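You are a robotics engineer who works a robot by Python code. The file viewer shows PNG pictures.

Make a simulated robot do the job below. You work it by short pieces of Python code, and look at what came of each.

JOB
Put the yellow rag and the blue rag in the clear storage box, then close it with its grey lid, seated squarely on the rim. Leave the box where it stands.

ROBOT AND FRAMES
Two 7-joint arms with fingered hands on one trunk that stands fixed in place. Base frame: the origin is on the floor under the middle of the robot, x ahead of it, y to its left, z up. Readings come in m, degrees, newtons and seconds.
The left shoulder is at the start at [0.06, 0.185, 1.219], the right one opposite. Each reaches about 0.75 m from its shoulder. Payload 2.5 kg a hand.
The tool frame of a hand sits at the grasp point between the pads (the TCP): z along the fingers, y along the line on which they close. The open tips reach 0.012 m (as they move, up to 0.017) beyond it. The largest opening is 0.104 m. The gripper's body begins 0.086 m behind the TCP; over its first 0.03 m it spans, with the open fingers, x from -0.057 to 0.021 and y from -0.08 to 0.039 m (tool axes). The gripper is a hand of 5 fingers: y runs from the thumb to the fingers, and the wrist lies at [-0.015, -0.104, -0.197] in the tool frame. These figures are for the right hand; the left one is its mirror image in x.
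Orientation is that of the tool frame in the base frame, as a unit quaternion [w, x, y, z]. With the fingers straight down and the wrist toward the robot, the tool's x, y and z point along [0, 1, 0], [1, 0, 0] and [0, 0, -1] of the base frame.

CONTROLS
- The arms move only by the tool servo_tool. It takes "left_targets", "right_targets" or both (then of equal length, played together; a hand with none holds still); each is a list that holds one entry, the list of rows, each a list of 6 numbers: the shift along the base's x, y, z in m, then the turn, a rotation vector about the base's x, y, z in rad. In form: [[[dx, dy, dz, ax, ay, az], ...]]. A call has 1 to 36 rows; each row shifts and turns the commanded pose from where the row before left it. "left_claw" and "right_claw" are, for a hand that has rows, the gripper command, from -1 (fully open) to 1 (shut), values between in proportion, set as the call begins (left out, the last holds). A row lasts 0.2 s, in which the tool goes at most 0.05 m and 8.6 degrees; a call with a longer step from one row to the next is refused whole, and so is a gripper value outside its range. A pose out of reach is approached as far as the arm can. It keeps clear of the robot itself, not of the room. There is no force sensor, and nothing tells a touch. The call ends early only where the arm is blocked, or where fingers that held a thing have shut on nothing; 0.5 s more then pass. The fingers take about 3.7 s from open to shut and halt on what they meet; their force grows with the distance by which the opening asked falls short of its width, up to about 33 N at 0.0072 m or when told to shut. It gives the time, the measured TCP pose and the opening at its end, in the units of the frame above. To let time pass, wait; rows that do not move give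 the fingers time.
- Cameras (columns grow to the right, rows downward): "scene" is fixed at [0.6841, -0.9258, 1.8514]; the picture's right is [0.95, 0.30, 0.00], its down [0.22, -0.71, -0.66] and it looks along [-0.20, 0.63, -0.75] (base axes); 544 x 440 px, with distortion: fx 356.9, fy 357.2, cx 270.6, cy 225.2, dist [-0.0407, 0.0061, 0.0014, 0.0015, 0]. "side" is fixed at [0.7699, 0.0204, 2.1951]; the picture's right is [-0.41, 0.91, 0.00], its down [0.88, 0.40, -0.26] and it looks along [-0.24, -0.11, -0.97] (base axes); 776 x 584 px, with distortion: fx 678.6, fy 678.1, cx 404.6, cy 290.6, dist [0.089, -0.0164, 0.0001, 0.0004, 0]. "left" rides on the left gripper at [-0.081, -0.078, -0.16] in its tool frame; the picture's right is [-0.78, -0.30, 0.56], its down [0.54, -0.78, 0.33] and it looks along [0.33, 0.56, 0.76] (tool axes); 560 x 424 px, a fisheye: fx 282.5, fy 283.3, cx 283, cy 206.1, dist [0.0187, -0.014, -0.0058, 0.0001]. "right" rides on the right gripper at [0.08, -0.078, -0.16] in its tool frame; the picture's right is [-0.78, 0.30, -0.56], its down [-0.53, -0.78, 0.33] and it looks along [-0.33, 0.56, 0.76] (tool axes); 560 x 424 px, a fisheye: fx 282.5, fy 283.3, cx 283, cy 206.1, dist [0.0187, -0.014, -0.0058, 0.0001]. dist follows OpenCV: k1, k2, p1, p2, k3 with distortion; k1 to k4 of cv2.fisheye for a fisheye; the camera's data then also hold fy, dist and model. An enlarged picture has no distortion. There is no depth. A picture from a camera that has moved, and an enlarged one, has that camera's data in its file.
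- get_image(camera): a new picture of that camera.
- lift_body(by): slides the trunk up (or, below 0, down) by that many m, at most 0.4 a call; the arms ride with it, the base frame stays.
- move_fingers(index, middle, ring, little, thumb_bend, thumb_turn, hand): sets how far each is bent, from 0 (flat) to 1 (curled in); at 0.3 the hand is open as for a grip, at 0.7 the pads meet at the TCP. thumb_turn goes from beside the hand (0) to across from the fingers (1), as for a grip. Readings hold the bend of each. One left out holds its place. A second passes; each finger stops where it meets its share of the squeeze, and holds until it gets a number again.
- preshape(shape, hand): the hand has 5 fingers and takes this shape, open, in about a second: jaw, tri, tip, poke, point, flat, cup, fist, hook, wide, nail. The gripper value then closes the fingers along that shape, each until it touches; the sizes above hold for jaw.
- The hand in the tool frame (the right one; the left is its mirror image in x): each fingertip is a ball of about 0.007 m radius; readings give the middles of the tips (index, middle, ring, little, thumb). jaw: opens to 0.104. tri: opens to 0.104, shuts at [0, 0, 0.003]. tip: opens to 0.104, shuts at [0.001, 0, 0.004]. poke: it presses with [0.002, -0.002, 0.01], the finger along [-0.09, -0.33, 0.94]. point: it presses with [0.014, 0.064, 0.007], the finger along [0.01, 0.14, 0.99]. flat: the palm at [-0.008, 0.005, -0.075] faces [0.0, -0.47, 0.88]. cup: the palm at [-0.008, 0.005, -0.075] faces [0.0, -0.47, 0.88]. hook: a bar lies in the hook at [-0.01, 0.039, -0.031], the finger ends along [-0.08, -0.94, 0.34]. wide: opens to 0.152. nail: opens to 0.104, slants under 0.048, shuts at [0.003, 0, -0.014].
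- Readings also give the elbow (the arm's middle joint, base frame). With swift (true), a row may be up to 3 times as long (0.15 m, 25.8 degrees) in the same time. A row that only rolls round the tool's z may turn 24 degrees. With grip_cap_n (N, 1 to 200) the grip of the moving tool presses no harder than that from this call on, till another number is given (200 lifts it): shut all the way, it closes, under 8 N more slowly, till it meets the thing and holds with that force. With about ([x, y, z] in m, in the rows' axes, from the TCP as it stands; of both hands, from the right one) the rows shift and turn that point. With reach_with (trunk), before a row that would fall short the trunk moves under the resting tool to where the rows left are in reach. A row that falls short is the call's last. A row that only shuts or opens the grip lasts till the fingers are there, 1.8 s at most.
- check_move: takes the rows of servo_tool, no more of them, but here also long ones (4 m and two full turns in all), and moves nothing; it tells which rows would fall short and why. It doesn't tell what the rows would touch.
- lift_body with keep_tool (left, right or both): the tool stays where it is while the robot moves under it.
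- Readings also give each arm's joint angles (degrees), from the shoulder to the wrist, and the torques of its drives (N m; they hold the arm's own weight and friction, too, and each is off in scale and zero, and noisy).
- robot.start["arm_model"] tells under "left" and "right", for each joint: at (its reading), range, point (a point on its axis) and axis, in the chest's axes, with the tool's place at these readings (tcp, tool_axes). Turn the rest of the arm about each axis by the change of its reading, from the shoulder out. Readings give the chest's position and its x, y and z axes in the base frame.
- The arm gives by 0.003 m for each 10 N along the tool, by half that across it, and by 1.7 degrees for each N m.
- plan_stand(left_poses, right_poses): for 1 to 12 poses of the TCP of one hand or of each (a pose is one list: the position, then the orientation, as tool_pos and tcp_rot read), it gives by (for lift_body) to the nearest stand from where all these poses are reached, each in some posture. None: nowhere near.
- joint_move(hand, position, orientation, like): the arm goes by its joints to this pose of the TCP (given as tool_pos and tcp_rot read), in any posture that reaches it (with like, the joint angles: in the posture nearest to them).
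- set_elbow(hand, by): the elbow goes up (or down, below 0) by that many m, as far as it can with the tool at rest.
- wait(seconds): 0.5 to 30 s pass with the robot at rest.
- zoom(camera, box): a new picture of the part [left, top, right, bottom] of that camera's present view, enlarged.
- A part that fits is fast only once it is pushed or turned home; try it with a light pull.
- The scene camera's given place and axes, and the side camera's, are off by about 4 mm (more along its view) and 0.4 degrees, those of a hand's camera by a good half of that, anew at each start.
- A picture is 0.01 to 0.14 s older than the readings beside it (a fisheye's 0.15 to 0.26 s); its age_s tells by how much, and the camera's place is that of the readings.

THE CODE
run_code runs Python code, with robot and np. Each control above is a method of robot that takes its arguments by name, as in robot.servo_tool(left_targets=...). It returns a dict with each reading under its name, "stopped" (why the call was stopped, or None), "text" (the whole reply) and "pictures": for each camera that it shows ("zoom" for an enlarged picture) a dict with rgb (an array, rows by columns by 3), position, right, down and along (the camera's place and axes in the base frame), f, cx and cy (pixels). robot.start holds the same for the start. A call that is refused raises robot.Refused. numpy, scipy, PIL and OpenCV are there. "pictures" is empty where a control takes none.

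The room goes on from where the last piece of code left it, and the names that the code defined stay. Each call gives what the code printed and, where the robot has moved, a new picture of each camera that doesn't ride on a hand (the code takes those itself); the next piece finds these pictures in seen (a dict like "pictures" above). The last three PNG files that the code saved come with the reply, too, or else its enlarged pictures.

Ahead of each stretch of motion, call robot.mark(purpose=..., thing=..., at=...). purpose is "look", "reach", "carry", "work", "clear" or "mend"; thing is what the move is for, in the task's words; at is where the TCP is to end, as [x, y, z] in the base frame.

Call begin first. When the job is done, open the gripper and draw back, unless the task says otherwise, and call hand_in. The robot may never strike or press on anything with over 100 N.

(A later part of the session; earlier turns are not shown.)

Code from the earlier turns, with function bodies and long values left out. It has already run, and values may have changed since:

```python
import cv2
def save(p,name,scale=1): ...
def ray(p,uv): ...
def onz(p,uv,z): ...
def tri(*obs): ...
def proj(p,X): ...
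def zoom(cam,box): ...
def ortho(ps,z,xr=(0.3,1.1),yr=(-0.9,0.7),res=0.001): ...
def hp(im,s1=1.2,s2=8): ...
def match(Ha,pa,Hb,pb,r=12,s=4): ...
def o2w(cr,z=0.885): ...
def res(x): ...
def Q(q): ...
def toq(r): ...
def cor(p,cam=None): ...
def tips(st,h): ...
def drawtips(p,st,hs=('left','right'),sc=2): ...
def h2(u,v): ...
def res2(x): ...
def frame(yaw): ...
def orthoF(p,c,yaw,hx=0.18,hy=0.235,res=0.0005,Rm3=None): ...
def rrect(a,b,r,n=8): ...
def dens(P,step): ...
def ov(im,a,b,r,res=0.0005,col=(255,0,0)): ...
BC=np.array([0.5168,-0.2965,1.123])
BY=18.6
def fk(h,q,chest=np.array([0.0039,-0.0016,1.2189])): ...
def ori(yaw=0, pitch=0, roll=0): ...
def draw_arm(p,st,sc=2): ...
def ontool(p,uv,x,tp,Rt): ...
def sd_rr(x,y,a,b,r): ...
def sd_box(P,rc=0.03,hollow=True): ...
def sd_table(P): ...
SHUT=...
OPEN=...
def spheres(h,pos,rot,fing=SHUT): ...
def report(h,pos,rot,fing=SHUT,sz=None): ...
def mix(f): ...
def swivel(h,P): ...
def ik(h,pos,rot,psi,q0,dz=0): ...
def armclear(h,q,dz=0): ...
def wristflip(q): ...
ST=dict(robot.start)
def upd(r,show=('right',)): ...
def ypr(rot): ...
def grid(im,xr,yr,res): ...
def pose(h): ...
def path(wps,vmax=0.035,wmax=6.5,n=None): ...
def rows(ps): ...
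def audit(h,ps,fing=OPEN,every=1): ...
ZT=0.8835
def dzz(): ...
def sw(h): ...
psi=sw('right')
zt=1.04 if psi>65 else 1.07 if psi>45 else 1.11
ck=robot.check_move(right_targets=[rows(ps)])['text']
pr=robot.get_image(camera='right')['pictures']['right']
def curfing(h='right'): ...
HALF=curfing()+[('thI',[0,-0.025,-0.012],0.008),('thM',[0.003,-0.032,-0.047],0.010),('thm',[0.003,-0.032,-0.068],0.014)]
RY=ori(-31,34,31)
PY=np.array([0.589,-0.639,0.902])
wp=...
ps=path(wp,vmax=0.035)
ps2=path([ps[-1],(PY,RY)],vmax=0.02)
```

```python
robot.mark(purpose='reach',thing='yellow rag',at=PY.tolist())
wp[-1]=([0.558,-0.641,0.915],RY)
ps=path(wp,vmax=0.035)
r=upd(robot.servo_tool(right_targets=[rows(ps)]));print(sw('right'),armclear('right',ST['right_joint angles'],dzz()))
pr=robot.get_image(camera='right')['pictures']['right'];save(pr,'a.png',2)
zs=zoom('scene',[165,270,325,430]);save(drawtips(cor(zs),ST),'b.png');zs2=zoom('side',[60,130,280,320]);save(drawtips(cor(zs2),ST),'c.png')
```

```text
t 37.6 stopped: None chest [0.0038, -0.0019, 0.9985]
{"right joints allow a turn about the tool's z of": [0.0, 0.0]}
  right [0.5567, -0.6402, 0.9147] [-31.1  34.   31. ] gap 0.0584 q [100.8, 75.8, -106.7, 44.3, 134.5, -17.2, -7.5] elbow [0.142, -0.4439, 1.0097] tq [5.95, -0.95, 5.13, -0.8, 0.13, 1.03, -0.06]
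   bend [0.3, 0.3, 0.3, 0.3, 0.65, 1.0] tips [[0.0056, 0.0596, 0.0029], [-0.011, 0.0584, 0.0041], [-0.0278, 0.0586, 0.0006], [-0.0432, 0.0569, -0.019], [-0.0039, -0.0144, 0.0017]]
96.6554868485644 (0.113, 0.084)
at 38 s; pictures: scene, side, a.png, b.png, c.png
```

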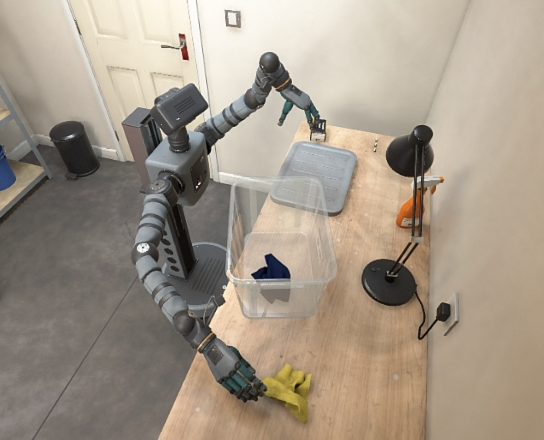

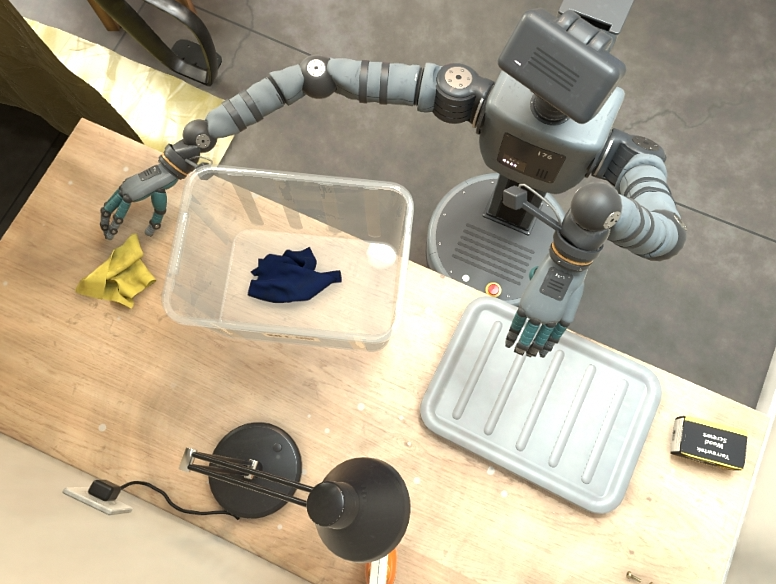

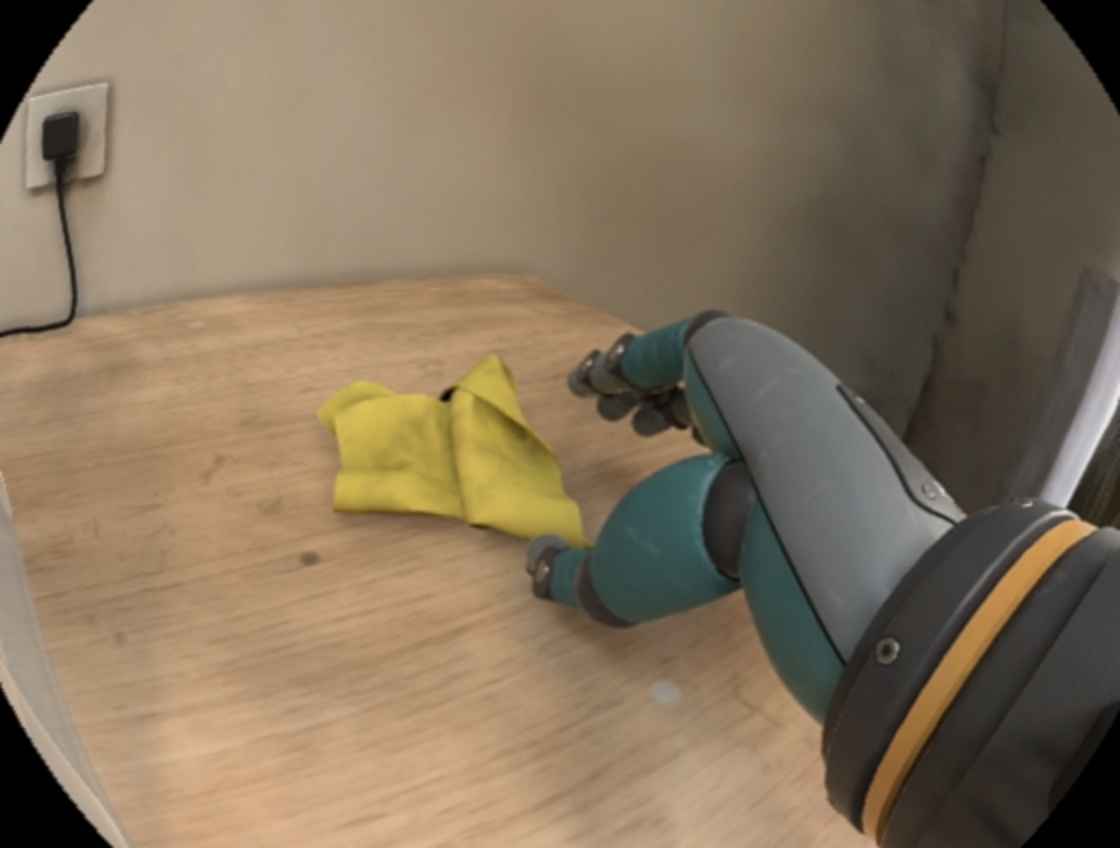

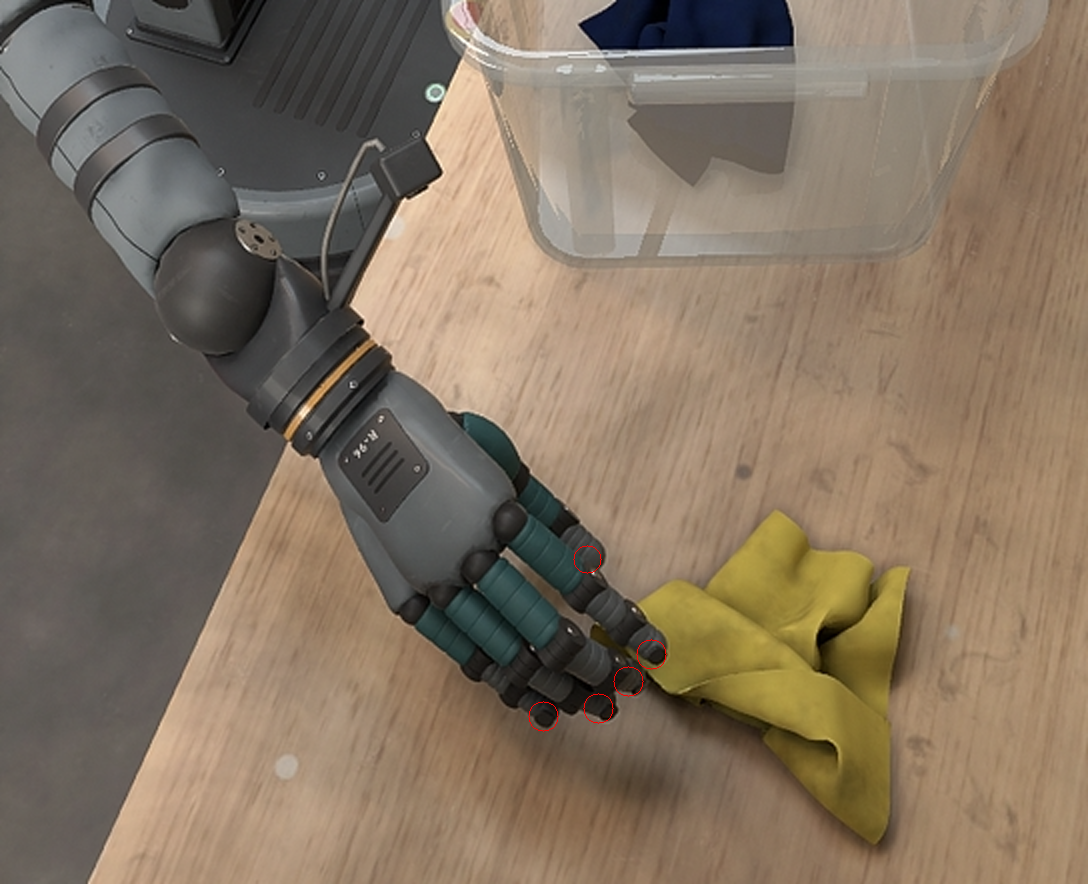

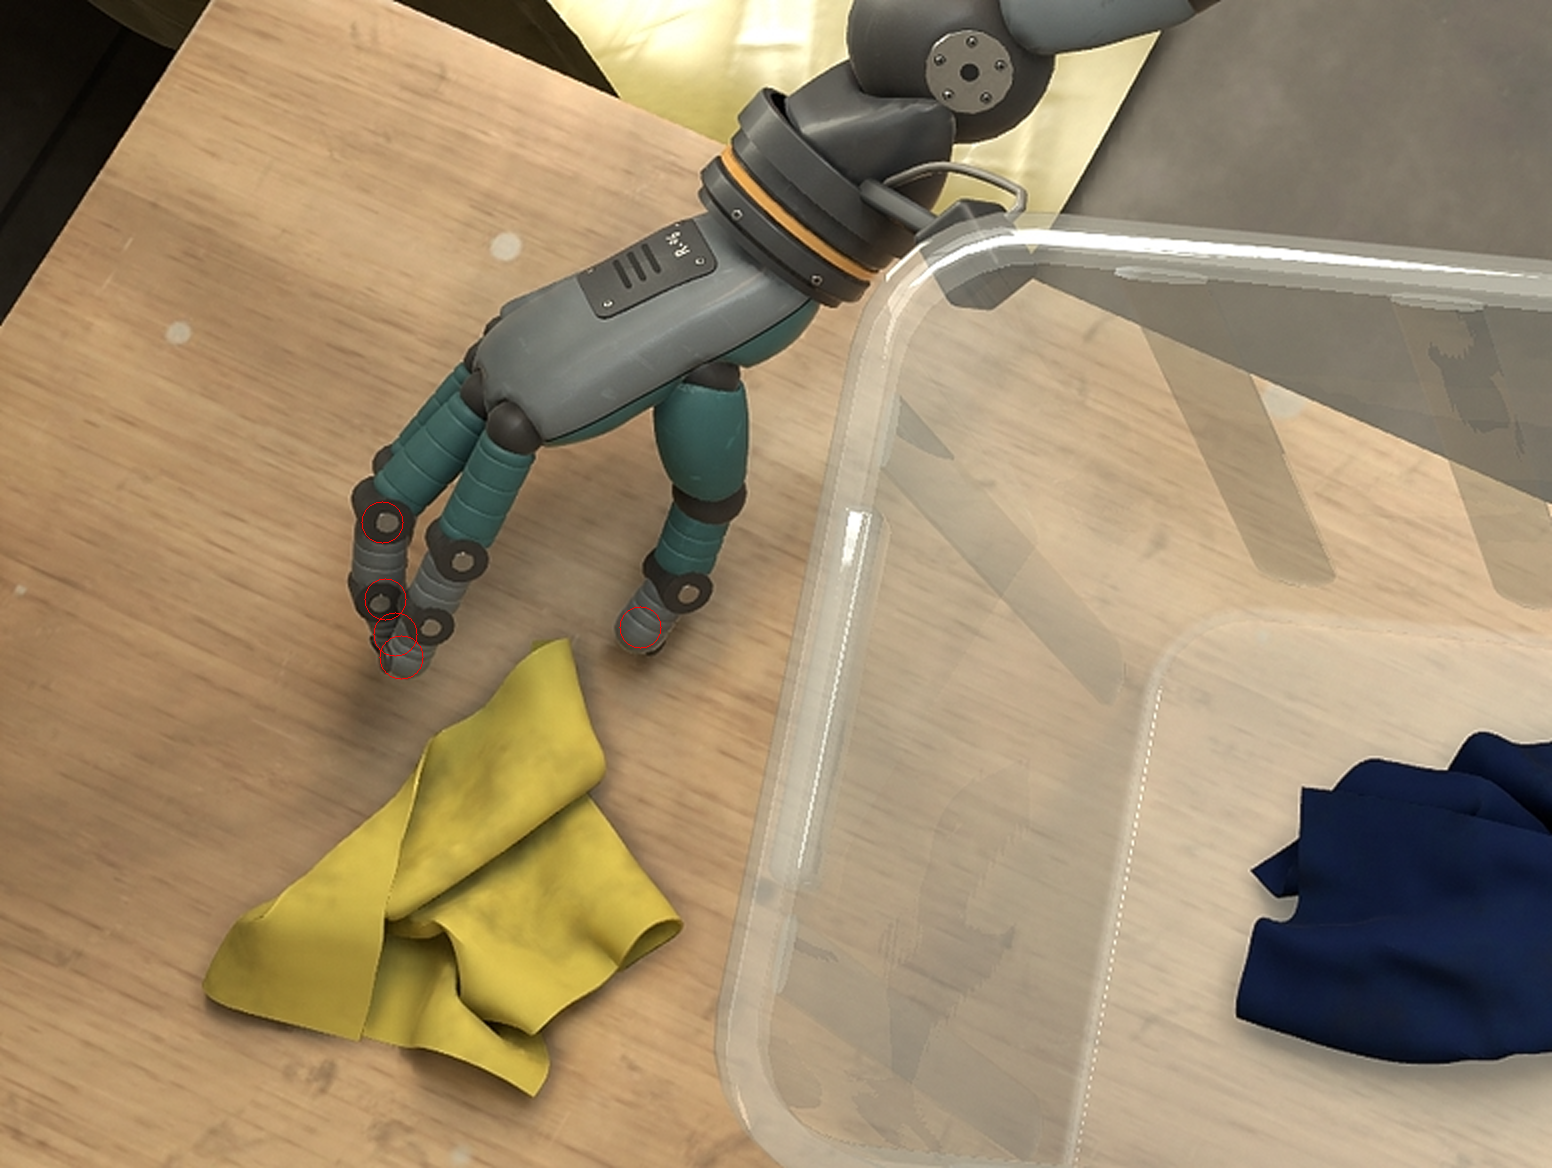

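```python
def dots3(im,p,P,col=(255,0,0),sc=2,rad=1):
    for uv in (proj(p,P)+0.5)*sc-0.5:
        if np.abs(uv).max()<5000: cv2.circle(im,(int(round(uv[0])),int(round(uv[1]))),rad,col,-1)
def ring(c,yaw,a,b,r,z,step=0.006):
    ex,ey=frame(yaw);q=dens(rrect(a,b,r),step);P=np.array([c[0],c[1],z])+q[:,:1]*ex+q[:,1:]*ey;return P
outs=[]
for z in (zs,zs2):
    p=cor(z);im=drawtips(p,ST)
    n,P,rr=spheres('right',*pose('right'),HALF)
    for X,r_ in zip(P[:4],rr[:4]):
        uv=(proj(p,X)[0]+.5)*2-.5;cv2.circle(im,(int(uv[0]),int(uv[1])),int(r_*p['f']*2/((X-p['position'])@p['along'])),(0,255,0),1)
    for zz in (0.887,1.03):
        t=(zz-ZT)/0.24;dots3(im,p,ring(BC,BY,0.114+0.016*t,0.169+0.016*t,0.03,zz))
    dots3(im,p,ring(BC,BY,0.1395,0.1942,0.04,1.122),(0,0,255))
    outs.append(im)
save(outs[0],'a.png');save(outs[1],'b.png')
p=cor(pr,'right')
print(tri((p,h2(309,558)),(cor(zs),h2(744,471)),(cor(zs2),h2(769,886))))
print(onz(p,h2(665,692),ZT))
print(tri((p,h2(582,530)),(cor(zs2),h2(566,640))),tri((p,h2(470,515)),(cor(zs2),h2(605,765))),tri((p,h2(555,455)),(cor(zs2),h2(433,740)),(cor(zs),h2(683,693))))
```

```text
(array([ 0.6055, -0.5615,  0.8828]), [0.0007160609226347791, 0.0011547565025611104, 0.0012488137439995762])
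[ 0.494  -0.6461  0.8835]
(array([ 0.5607, -0.6564,  0.9002]), [0.001231173157199259, 0.001231173157199285]) (array([ 0.5922, -0.6253,  0.8951]), [0.0009051248520241294, 0.0009051248520242013]) (array([ 0.6093, -0.6763,  0.902 ]), [0.001066899354930996, 0.0006208773428260527, 0.0008413262686058586])
at 38 s; pictures: a.png, b.png
```

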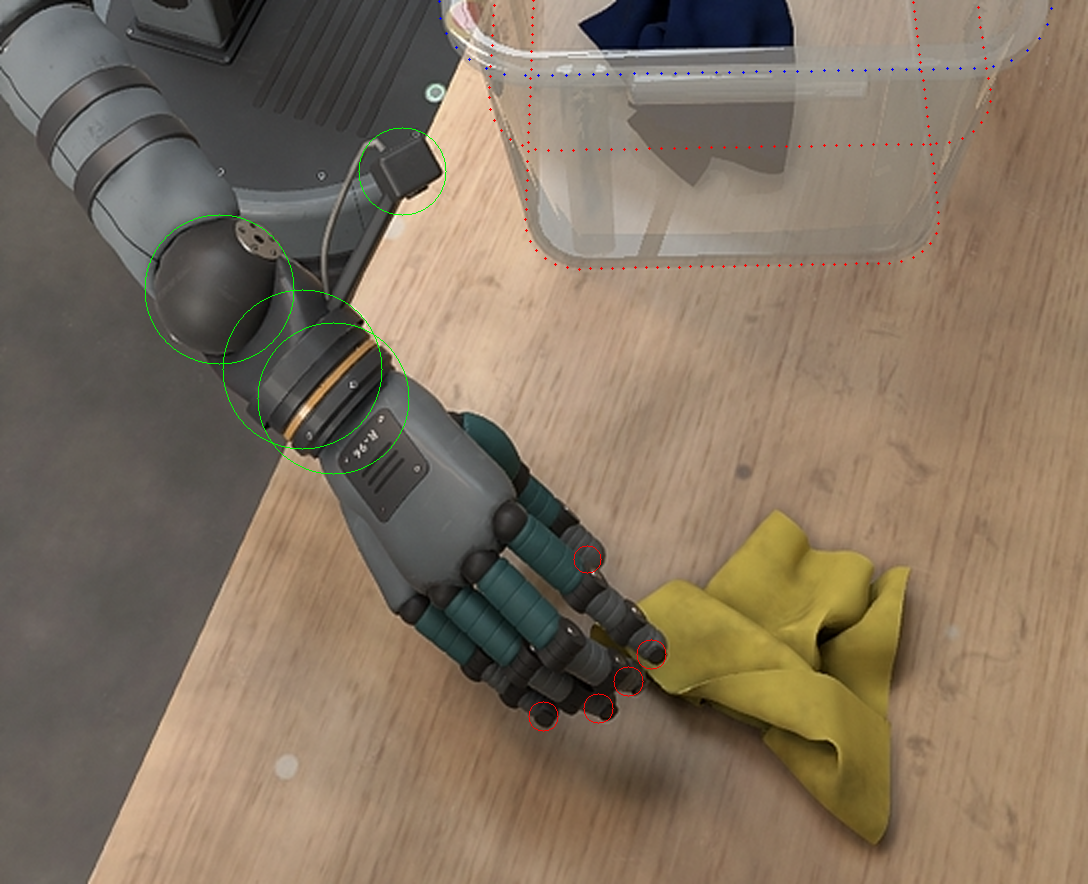

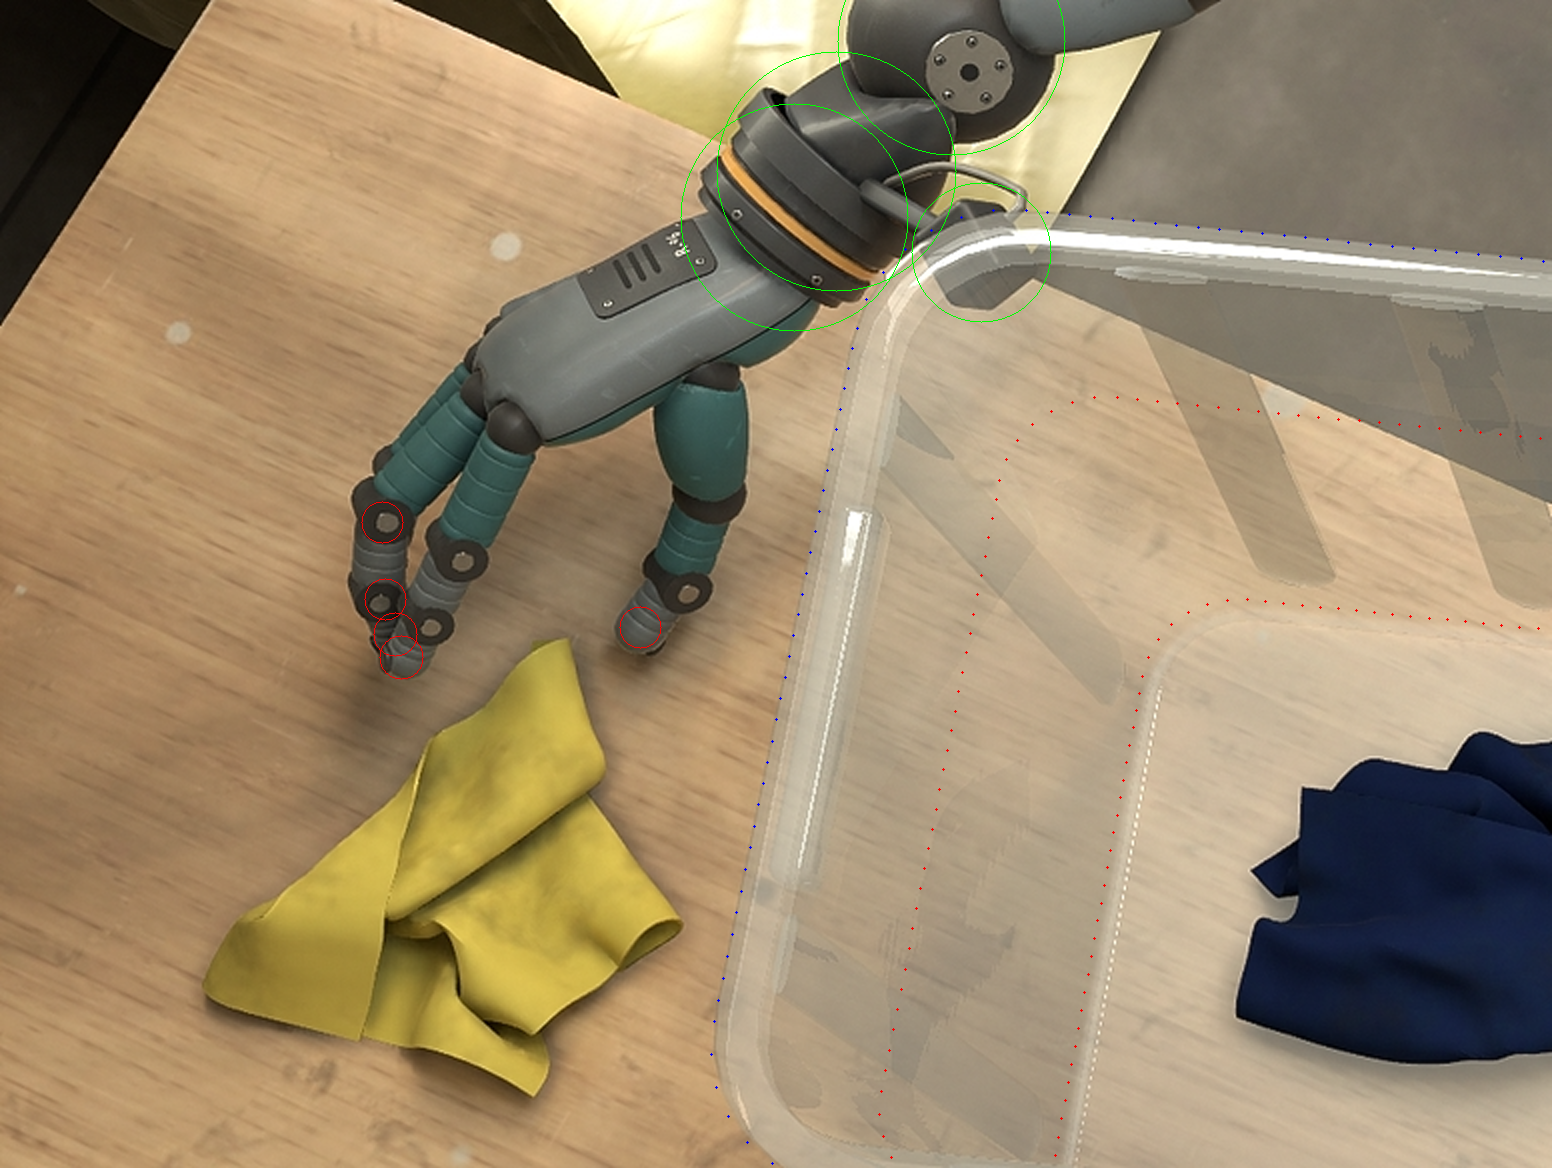

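```python
ZT=0.883
RY=ori(-32,33,31);PY=np.array([0.5905,-0.638,0.9015])
print(report('right',PY,RY,HALF,0.9985))
ps=path([pose('right'),([0.574,-0.639,0.904],RY),(PY,RY)],vmax=0.015)
ck=robot.check_move(right_targets=[rows(ps)])['text'];print(ck)
if ck.startswith('every row'):
    r=upd(robot.servo_tool(right_targets=[rows(ps)]))
    if np.linalg.norm(pose('right')[0]-PY)<0.005:
        r=upd(robot.move_fingers(hand='right',index=0.8,middle=0.8,ring=0.74,little=0.68,thumb_bend=0.74))
pr=robot.get_image(camera='right')['pictures']['right'];save(pr,'a.png',2)
zs=zoom('scene',[205,320,325,430]);save(drawtips(cor(zs),ST),'b.png');zs2=zoom('side',[70,190,220,320]);save(drawtips(cor(zs2),ST),'c.png')
```

```text
{'reach': 0.5236, 'W': array([ 0.389, -0.593,  0.987]), 'box': ('cam', np.float64(0.013), np.float64(0.005)), 'tab': {'r': 0.024, 'th': 0.002, 'thI': 0.007}}
every row is in reach
right fingertips at the last pose, as now bent (base frame): [[0.629, -0.674, 0.931], [0.622, -0.686, 0.921], [0.613, -0.698, 0.915], [0.591, -0.71, 0.92], [0.583, -0.631, 0.892]]
t 39.2 stopped: None chest [0.0042, -0.0017, 0.9985]
{"right joints allow a turn about the tool's z of": [0.0, 0.0]}
  right [0.593, -0.6377, 0.903] [-32.   33.   31.2] gap 0.0584 q [90.5, 63.1, -96.3, 24.6, 144.0, -22.6, -18.7] elbow [0.2021, -0.4161, 0.9996] tq [6.71, 0.18, 3.49, -0.85, 0.3, 0.81, -0.06]
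   bend [0.3, 0.3, 0.3, 0.3, 0.65, 1.0] tips [[0.0056, 0.0596, 0.0029], [-0.011, 0.0584, 0.0041], [-0.0278, 0.0586, 0.0006], [-0.0432, 0.0569, -0.019], [-0.0039, -0.0144, 0.0017]]
t 40.5 stopped: None chest [0.0041, -0.0018, 0.9985]
  right [0.5929, -0.6378, 0.9031] [-31.8  33.   31.3] gap 0.0001 q [90.6, 63.1, -96.3, 24.7, 144.0, -22.5, -18.6] elbow [0.2021, -0.4161, 0.9996] tq [6.82, 0.07, 3.56, -0.63, 0.3, 0.71, -0.07]
   bend [0.71, 0.73, 0.73, 0.65, 0.69, 1.0] tips [[0.006, 0.0053, 0.0016], [-0.0094, 0.0049, -0.0057], [-0.0267, 0.0001, -0.0063], [-0.0442, 0.014, -0.0119], [-0.0021, -0.006, 0.0018]]
at 42 s; pictures: scene, side, a.png, b.png, c.png
```

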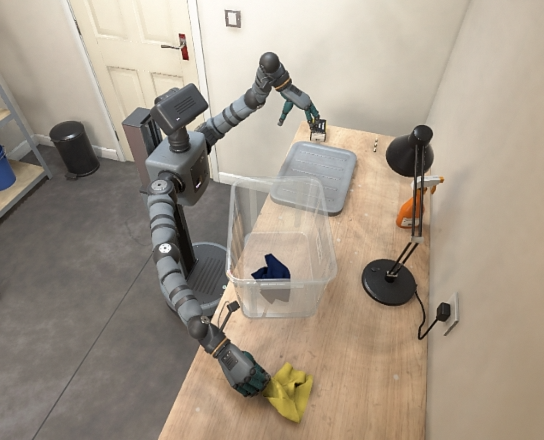

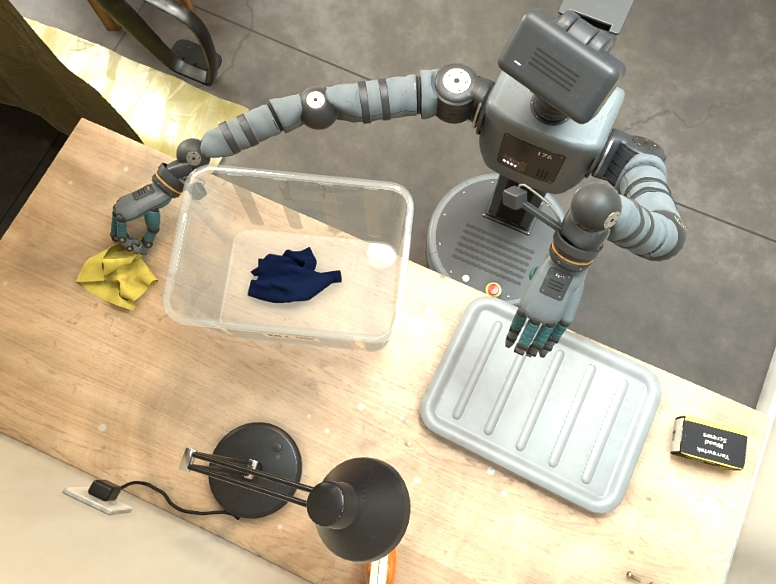

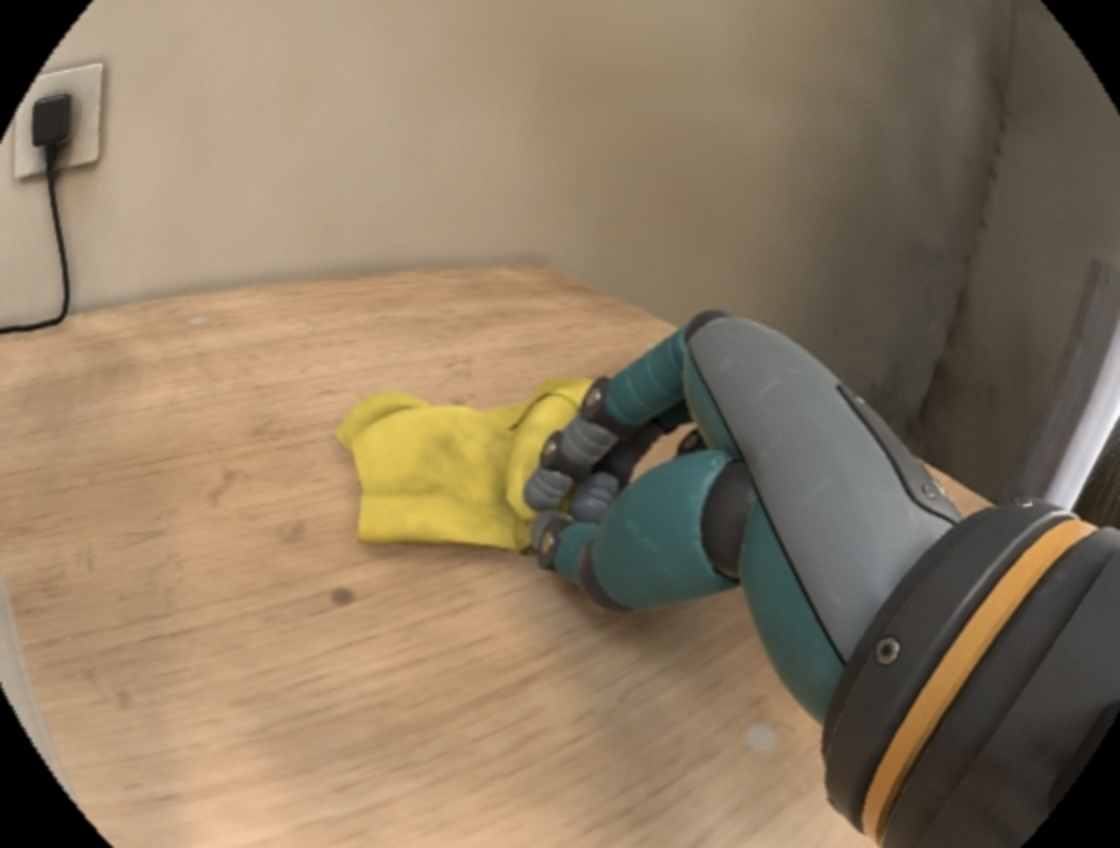

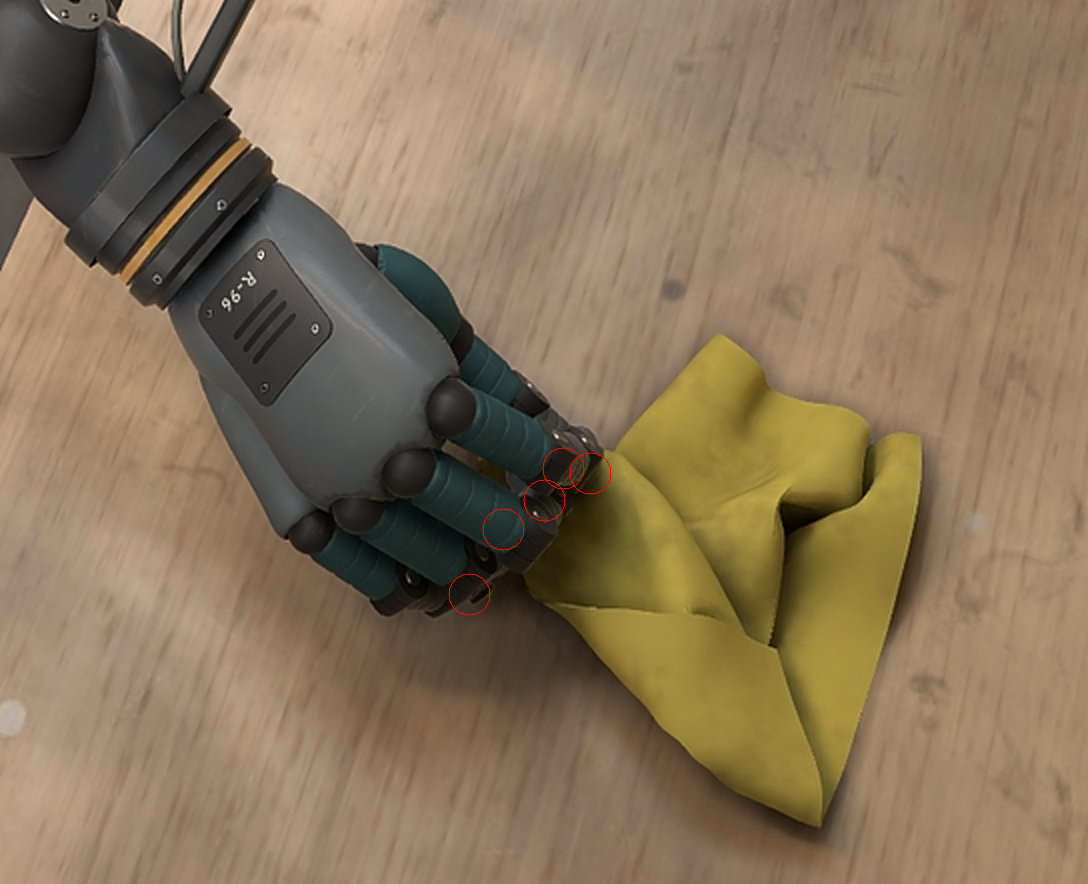

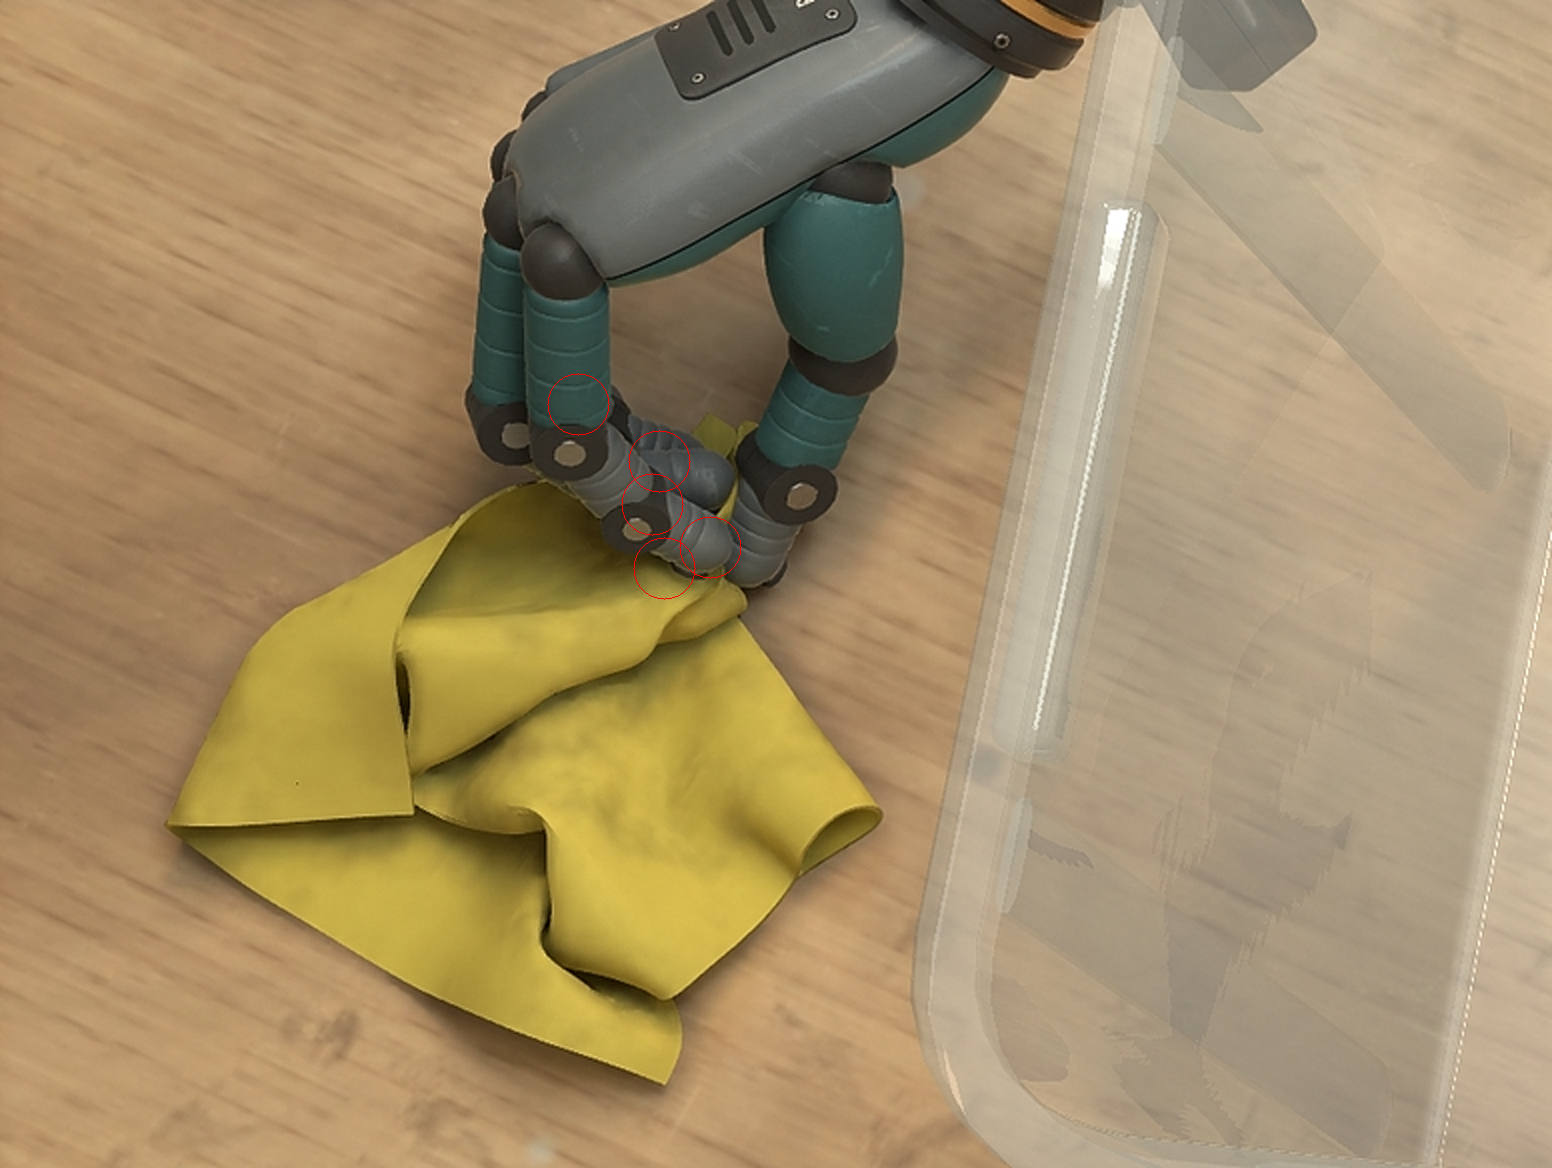

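```python
robot.mark(purpose='carry',thing='yellow rag',at=[0.52,-0.35,1.06])
ps=path([pose('right'),([0.545,-0.637,0.907],ori(-32,32,30)),([0.50,-0.64,0.94],ori(-32,30,24)),([0.48,-0.64,1.0],ori(-31,29,18))],vmax=0.018)
audit('right',ps,SHUT,2)
ck=robot.check_move(right_targets=[rows(ps)])['text'];print(ck)
if ck.startswith('every row'):
    r=upd(robot.servo_tool(right_targets=[rows(ps)]))
pr=robot.get_image(camera='right')['pictures']['right'];save(pr,'a.png',2)
zs=zoom('scene',[165,280,325,430]);save(drawtips(cor(zs),ST),'b.png');zs2=zoom('side',[70,120,270,300]);save(drawtips(cor(zs2),ST),'c.png')
```

```text
[ 0.593 -0.638  0.903] [-31.8  33.   31.3] 0.5255 cam 0.014 0.006 {'thI': 0.011, 'th': 0.007, 'i': 0.017, 'm': 0.008, 'r': 0.003, 'l': 0.005}
[ 0.58  -0.637  0.903] [-31.8  32.9  31.2] 0.5174 cam 0.017 0.005 {'thI': 0.012, 'th': 0.008, 'i': 0.017, 'm': 0.008, 'r': 0.003, 'l': 0.005}
[ 0.551 -0.637  0.906] [-32.   32.2  30.3] 0.5003 cam 0.03 0.02 {'thI': 0.015, 'th': 0.01, 'i': 0.019, 'm': 0.011, 'r': 0.006, 'l': 0.008}
[ 0.52  -0.638  0.919] [-32.1  31.   27.5] 0.4853 cam 0.047 0.042 {'th': 0.023, 'm': 0.024, 'r': 0.02, 'l': 0.023}
[ 0.498 -0.64   0.944] [-31.9  29.9  23.5] 0.4771 cam 0.051 0.05 {}
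[ 0.484 -0.64   0.975] [-31.5  29.2  20.1] 0.4753 cam 0.05 0.05 {}
[ 0.48  -0.64   0.996] [-31.1  29.   18.3] 0.4779 cam 0.052 0.051 {}
[ 0.48 -0.64  1.  ] [-31.  29.  18.] 0.4787 cam 0.052 0.051 {}
every row is in reach
right fingertips at the last pose, as now bent (base frame): [[0.477, -0.637, 1.003], [0.464, -0.646, 1.004], [0.46, -0.66, 0.996], [0.459, -0.682, 1.001], [0.471, -0.636, 0.99]]
t 45.1 stopped: None chest [0.0035, -0.0019, 0.9985]
{"right joints allow a turn about the tool's z of": [80.0, -30.0]}
  right [0.4774, -0.6394, 0.9989] [-30.9  29.   18.1] gap 0.0014 q [125.7, 86.8, -100.0, 60.2, 86.2, -46.0, 11.8] elbow [0.0912, -0.4528, 1.0172] tq [3.76, -4.71, 5.85, 0.97, 0.16, 1.27, -0.08]
   bend [0.78, 0.77, 0.74, 0.68, 0.69, 1.0] tips [[0.005, -0.0078, -0.0111], [-0.0098, -0.0028, -0.0114], [-0.0259, -0.0018, -0.0072], [-0.0437, 0.0123, -0.0117], [-0.002, -0.012, 0.0033]]
at 45 s; pictures: scene, side, a.png, b.png, c.png
```

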